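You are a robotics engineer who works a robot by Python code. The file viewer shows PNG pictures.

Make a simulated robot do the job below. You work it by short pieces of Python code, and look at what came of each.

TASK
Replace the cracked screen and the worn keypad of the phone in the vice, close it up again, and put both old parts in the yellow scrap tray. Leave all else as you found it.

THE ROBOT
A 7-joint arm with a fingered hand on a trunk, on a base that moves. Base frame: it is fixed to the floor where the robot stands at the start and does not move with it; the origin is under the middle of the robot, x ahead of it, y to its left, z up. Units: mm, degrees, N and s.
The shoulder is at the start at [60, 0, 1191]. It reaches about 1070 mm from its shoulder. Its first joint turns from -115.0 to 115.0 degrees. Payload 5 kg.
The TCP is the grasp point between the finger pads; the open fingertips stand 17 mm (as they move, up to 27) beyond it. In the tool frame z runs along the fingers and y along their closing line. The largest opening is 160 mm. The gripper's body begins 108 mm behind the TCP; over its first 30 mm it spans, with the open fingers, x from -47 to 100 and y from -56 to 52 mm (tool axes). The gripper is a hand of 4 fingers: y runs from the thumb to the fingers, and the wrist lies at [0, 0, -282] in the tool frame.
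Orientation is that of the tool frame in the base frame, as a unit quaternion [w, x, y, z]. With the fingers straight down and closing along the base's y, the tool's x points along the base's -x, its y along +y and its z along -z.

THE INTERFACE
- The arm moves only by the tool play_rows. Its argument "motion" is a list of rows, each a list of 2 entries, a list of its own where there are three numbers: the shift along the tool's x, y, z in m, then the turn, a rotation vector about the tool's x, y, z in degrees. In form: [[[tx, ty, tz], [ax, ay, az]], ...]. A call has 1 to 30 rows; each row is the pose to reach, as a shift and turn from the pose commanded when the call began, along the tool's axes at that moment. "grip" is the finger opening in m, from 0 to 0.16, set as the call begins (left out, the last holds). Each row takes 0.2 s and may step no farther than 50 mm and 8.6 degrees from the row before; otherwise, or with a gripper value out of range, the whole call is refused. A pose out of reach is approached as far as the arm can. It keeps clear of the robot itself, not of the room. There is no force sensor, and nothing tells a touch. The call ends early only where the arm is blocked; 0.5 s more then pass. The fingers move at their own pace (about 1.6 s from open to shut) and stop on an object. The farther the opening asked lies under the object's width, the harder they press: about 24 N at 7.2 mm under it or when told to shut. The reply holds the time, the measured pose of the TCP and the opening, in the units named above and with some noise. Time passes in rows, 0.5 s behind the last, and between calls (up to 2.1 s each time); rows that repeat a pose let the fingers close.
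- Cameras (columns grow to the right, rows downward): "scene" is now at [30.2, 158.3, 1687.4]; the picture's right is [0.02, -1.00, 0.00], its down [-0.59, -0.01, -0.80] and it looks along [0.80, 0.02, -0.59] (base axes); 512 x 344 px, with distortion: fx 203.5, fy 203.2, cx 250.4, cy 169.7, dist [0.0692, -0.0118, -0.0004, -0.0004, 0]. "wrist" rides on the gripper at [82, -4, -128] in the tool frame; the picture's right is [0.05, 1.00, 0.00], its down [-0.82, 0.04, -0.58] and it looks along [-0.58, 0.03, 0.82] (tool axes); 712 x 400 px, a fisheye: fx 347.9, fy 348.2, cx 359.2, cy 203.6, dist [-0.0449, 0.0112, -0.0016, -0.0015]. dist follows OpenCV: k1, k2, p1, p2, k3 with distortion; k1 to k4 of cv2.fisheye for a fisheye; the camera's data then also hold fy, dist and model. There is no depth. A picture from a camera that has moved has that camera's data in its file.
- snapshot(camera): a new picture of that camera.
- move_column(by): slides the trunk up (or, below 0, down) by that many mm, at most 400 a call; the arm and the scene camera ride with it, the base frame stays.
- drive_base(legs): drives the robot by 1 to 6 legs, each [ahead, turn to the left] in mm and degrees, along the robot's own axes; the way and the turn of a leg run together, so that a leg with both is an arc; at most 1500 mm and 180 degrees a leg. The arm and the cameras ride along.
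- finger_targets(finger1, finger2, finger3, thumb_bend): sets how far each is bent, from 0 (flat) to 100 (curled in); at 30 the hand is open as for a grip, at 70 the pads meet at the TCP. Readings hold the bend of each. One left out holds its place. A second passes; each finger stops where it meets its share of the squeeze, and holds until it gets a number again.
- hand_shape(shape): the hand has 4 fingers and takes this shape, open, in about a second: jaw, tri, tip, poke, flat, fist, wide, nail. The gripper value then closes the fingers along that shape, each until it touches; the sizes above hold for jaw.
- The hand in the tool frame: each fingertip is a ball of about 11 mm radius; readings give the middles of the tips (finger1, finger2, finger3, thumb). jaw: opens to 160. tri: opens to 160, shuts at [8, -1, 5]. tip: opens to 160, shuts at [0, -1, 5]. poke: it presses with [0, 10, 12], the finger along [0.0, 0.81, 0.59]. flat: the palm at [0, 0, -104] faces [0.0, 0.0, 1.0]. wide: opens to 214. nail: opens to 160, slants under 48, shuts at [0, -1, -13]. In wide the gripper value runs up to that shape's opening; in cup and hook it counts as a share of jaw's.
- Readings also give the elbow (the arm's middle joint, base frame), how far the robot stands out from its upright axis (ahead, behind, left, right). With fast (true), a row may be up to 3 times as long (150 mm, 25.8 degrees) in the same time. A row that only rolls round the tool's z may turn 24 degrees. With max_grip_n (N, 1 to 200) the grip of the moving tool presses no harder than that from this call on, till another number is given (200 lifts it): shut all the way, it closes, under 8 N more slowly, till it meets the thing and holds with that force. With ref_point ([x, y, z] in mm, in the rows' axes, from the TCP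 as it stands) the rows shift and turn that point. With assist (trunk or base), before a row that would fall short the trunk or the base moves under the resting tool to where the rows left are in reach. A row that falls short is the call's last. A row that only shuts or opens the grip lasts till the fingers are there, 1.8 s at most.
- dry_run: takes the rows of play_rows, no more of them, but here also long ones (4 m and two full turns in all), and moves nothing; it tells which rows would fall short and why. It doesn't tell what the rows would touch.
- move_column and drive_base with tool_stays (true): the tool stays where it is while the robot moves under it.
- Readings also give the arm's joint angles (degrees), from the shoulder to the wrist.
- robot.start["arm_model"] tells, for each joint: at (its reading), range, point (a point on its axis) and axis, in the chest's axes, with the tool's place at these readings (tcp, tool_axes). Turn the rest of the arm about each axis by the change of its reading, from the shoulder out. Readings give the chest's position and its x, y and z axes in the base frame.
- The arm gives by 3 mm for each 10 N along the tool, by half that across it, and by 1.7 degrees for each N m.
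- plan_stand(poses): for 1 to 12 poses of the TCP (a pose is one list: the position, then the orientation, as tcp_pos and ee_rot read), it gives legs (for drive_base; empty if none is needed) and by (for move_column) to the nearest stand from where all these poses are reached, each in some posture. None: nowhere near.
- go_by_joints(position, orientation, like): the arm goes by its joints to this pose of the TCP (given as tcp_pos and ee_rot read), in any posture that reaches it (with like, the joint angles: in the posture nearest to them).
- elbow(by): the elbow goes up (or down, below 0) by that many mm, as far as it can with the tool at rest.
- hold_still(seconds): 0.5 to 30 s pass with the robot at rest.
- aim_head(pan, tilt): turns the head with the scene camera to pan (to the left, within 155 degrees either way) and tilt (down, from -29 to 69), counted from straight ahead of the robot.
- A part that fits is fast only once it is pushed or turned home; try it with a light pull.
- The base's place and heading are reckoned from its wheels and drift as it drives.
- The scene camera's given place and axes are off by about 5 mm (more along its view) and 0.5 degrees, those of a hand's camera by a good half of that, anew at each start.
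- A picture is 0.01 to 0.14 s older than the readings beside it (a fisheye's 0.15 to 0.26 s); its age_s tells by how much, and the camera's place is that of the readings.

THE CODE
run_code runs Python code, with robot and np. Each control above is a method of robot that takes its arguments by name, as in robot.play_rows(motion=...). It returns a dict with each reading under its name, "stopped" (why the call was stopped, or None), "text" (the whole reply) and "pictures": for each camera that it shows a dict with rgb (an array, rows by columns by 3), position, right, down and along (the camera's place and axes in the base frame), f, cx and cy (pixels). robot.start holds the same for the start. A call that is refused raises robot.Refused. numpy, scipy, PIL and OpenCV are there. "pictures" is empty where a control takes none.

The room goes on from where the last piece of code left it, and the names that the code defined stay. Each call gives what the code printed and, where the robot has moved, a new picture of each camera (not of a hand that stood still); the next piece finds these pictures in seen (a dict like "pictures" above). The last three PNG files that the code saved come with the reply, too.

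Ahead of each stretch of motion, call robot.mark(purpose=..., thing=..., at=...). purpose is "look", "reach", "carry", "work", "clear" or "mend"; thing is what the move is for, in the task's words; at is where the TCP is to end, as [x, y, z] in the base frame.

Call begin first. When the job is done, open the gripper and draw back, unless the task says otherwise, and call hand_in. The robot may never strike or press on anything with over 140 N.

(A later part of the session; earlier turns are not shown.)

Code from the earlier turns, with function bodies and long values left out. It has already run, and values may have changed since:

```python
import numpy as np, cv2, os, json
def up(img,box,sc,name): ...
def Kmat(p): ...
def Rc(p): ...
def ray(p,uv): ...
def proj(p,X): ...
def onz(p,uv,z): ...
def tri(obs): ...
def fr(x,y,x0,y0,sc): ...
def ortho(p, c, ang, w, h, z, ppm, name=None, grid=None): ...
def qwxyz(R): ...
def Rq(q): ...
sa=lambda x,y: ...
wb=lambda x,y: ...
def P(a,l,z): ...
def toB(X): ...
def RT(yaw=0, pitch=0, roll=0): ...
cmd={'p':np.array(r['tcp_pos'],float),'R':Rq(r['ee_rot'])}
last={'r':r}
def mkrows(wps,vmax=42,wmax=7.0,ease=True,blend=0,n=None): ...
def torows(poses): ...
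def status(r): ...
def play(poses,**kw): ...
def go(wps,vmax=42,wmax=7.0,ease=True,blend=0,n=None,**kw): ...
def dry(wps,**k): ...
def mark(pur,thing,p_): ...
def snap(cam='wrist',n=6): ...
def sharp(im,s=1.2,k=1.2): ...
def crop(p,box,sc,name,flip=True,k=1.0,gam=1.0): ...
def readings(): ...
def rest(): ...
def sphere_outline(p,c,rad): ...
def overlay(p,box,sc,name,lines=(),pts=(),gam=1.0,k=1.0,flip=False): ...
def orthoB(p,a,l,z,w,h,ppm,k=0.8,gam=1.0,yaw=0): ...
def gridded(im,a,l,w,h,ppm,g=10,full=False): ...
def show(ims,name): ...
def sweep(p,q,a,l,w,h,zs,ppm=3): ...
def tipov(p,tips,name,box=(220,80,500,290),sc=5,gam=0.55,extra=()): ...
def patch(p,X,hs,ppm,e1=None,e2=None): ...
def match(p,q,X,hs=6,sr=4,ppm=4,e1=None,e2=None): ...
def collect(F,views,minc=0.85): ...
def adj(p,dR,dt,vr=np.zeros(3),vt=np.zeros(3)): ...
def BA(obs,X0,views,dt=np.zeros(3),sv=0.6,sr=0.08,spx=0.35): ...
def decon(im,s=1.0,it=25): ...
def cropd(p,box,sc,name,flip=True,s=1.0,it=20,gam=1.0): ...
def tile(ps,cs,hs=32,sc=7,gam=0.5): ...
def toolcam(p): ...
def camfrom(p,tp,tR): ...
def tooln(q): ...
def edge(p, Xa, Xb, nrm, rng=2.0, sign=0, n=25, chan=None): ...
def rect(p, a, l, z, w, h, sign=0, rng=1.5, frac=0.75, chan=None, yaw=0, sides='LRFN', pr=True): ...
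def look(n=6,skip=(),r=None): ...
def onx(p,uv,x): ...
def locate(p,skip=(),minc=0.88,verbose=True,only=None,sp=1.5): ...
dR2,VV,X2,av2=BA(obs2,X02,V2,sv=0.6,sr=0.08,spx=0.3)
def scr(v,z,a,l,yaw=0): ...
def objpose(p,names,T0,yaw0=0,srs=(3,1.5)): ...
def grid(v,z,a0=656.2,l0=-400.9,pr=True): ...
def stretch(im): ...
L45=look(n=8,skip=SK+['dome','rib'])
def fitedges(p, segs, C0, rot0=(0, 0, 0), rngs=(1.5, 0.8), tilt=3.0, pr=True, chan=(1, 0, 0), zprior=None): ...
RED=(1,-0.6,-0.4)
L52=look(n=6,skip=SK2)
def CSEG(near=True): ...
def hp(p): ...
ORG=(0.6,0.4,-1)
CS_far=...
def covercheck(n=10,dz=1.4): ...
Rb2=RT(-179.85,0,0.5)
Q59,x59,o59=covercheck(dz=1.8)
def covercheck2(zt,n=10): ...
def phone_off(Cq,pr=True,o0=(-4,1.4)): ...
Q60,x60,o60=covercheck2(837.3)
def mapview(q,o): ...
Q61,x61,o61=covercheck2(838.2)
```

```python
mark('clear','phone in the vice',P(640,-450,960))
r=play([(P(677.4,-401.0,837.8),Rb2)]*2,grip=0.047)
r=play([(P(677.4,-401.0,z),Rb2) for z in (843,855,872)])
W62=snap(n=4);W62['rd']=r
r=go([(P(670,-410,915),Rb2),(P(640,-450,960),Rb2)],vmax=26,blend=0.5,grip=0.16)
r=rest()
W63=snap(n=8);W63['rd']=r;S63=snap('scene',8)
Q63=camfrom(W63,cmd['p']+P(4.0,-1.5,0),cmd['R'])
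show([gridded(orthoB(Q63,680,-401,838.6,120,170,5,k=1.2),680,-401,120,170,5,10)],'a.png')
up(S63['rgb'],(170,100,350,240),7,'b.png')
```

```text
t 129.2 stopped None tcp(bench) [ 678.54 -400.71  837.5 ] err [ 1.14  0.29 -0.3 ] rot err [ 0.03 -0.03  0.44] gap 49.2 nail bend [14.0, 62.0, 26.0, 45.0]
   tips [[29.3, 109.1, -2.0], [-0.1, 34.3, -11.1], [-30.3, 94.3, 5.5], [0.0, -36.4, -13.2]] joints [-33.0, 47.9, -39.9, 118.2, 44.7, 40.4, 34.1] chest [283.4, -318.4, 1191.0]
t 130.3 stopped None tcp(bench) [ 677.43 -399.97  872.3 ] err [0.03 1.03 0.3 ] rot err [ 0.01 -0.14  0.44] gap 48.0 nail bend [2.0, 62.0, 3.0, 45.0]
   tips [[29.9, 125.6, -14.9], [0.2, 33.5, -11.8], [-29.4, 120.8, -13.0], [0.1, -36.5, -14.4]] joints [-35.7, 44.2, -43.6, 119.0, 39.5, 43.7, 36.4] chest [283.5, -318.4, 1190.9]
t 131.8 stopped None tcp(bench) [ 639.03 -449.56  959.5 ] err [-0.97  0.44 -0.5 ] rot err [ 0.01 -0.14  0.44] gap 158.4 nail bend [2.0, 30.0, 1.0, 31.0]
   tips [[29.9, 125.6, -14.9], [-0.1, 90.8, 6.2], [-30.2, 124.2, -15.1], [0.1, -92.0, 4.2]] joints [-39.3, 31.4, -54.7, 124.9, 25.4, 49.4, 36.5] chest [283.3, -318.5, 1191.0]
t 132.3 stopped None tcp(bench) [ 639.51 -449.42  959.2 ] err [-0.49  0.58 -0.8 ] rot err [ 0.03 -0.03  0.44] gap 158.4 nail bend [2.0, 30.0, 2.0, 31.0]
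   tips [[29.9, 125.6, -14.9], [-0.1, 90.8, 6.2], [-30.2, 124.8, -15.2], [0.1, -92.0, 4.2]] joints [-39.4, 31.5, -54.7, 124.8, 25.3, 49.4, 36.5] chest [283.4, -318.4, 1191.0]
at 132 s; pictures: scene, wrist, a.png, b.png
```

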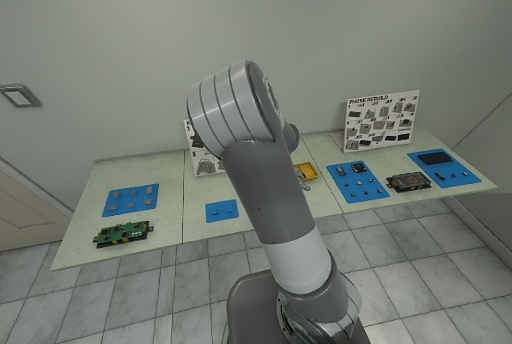

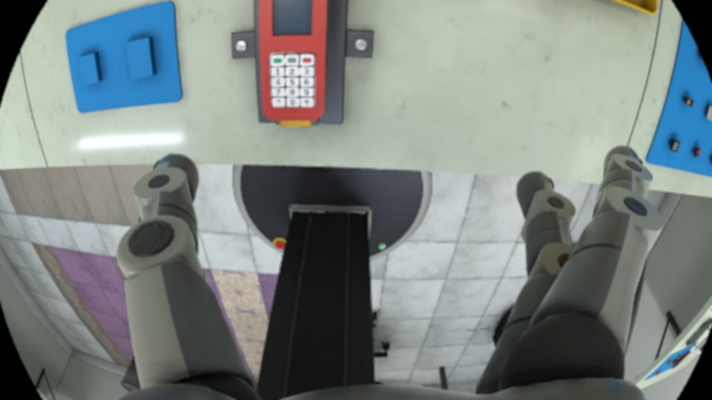

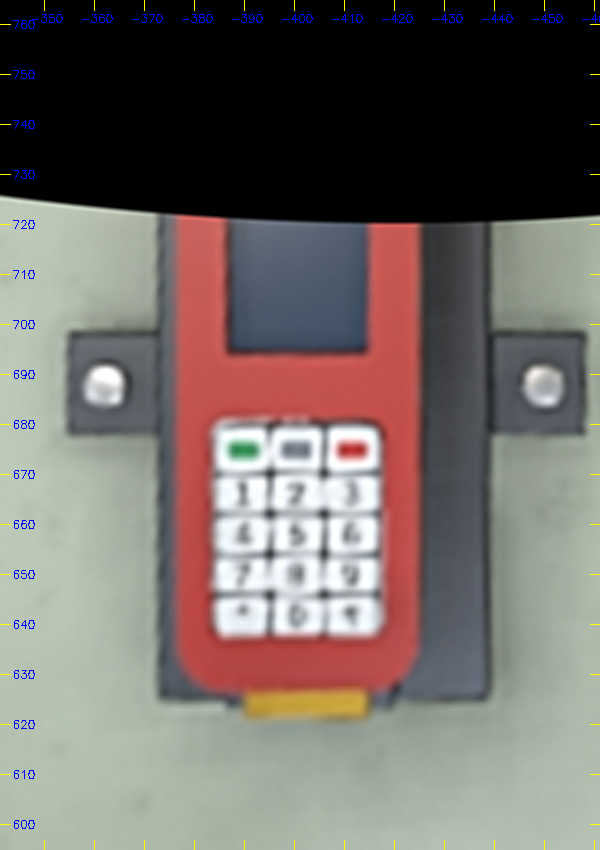

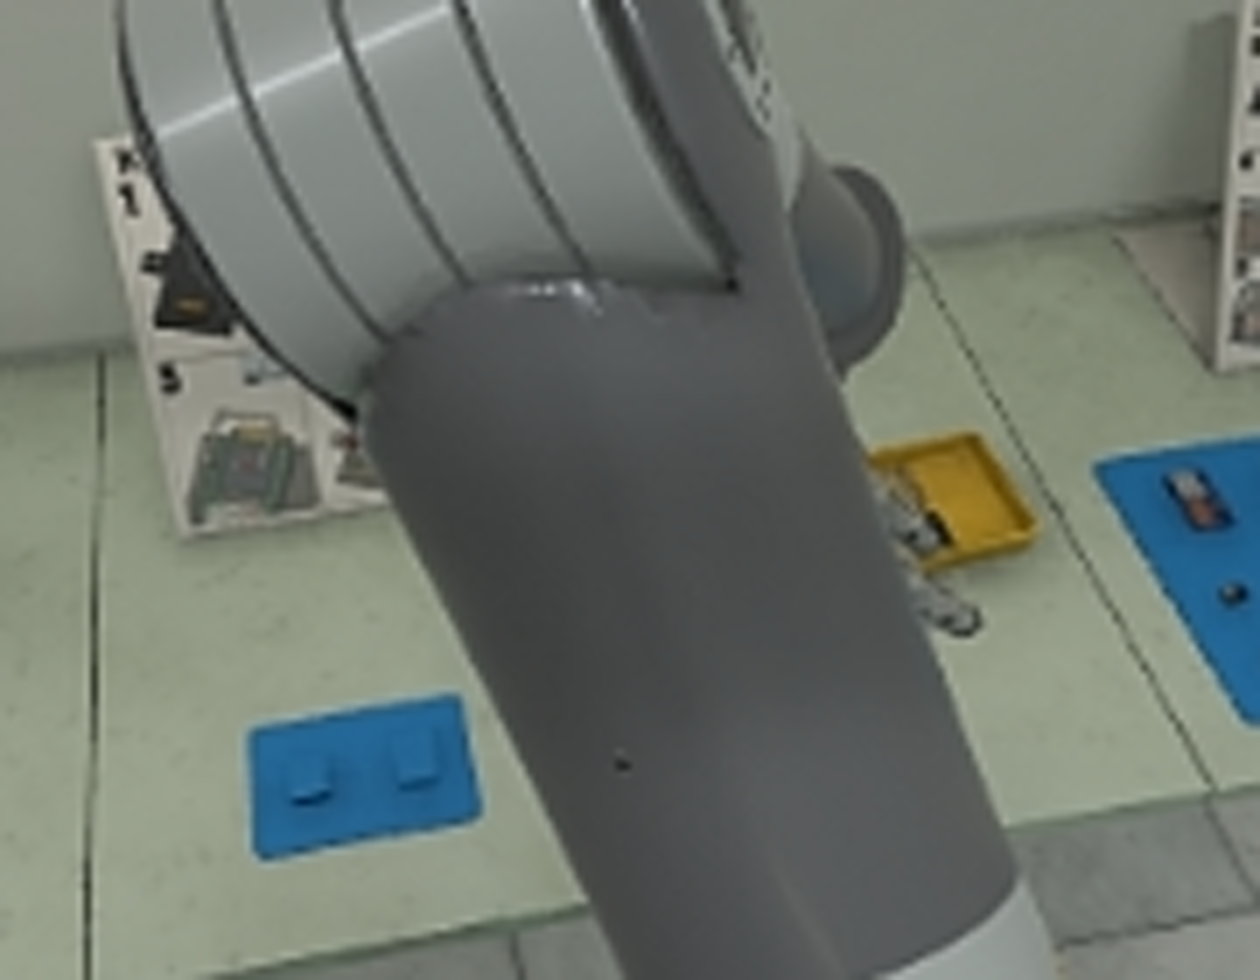

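```python
crop(W62,(250,0,470,260),4,'a.png',flip=False)
crop(L45,(0,120,160,310),5,'b.png')
```

```text
at 132 s; pictures: a.png, b.png
```

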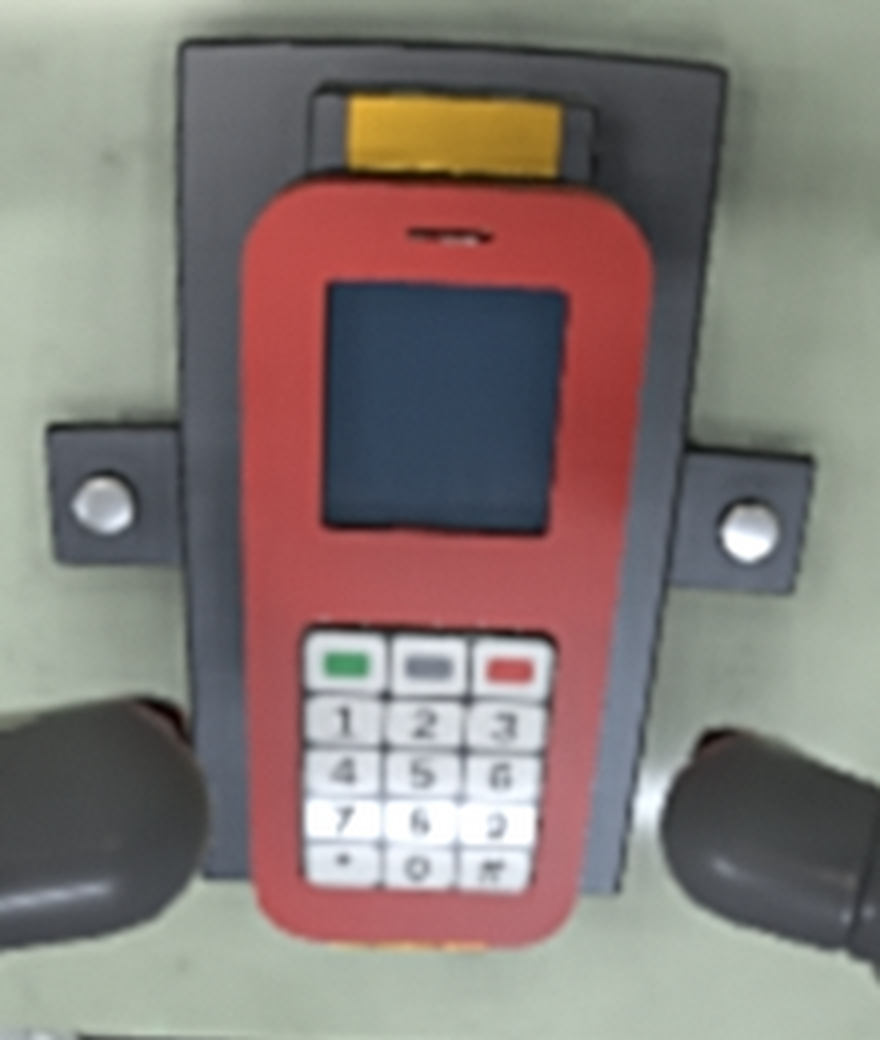

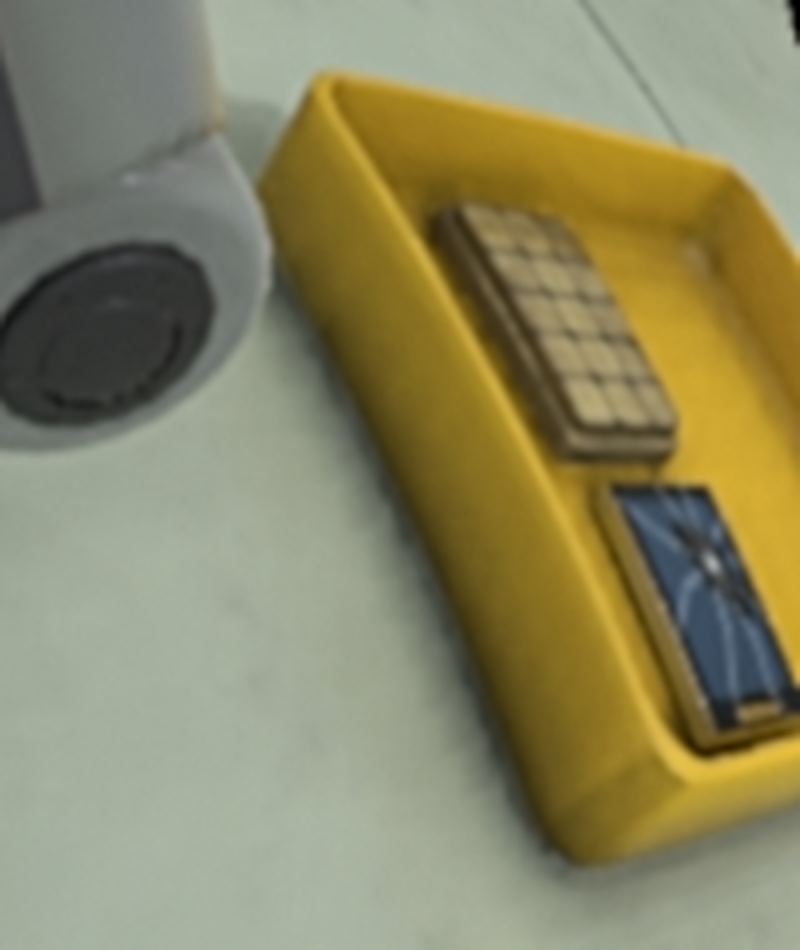

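Request:
hand_in()

```text
Handed in.
```

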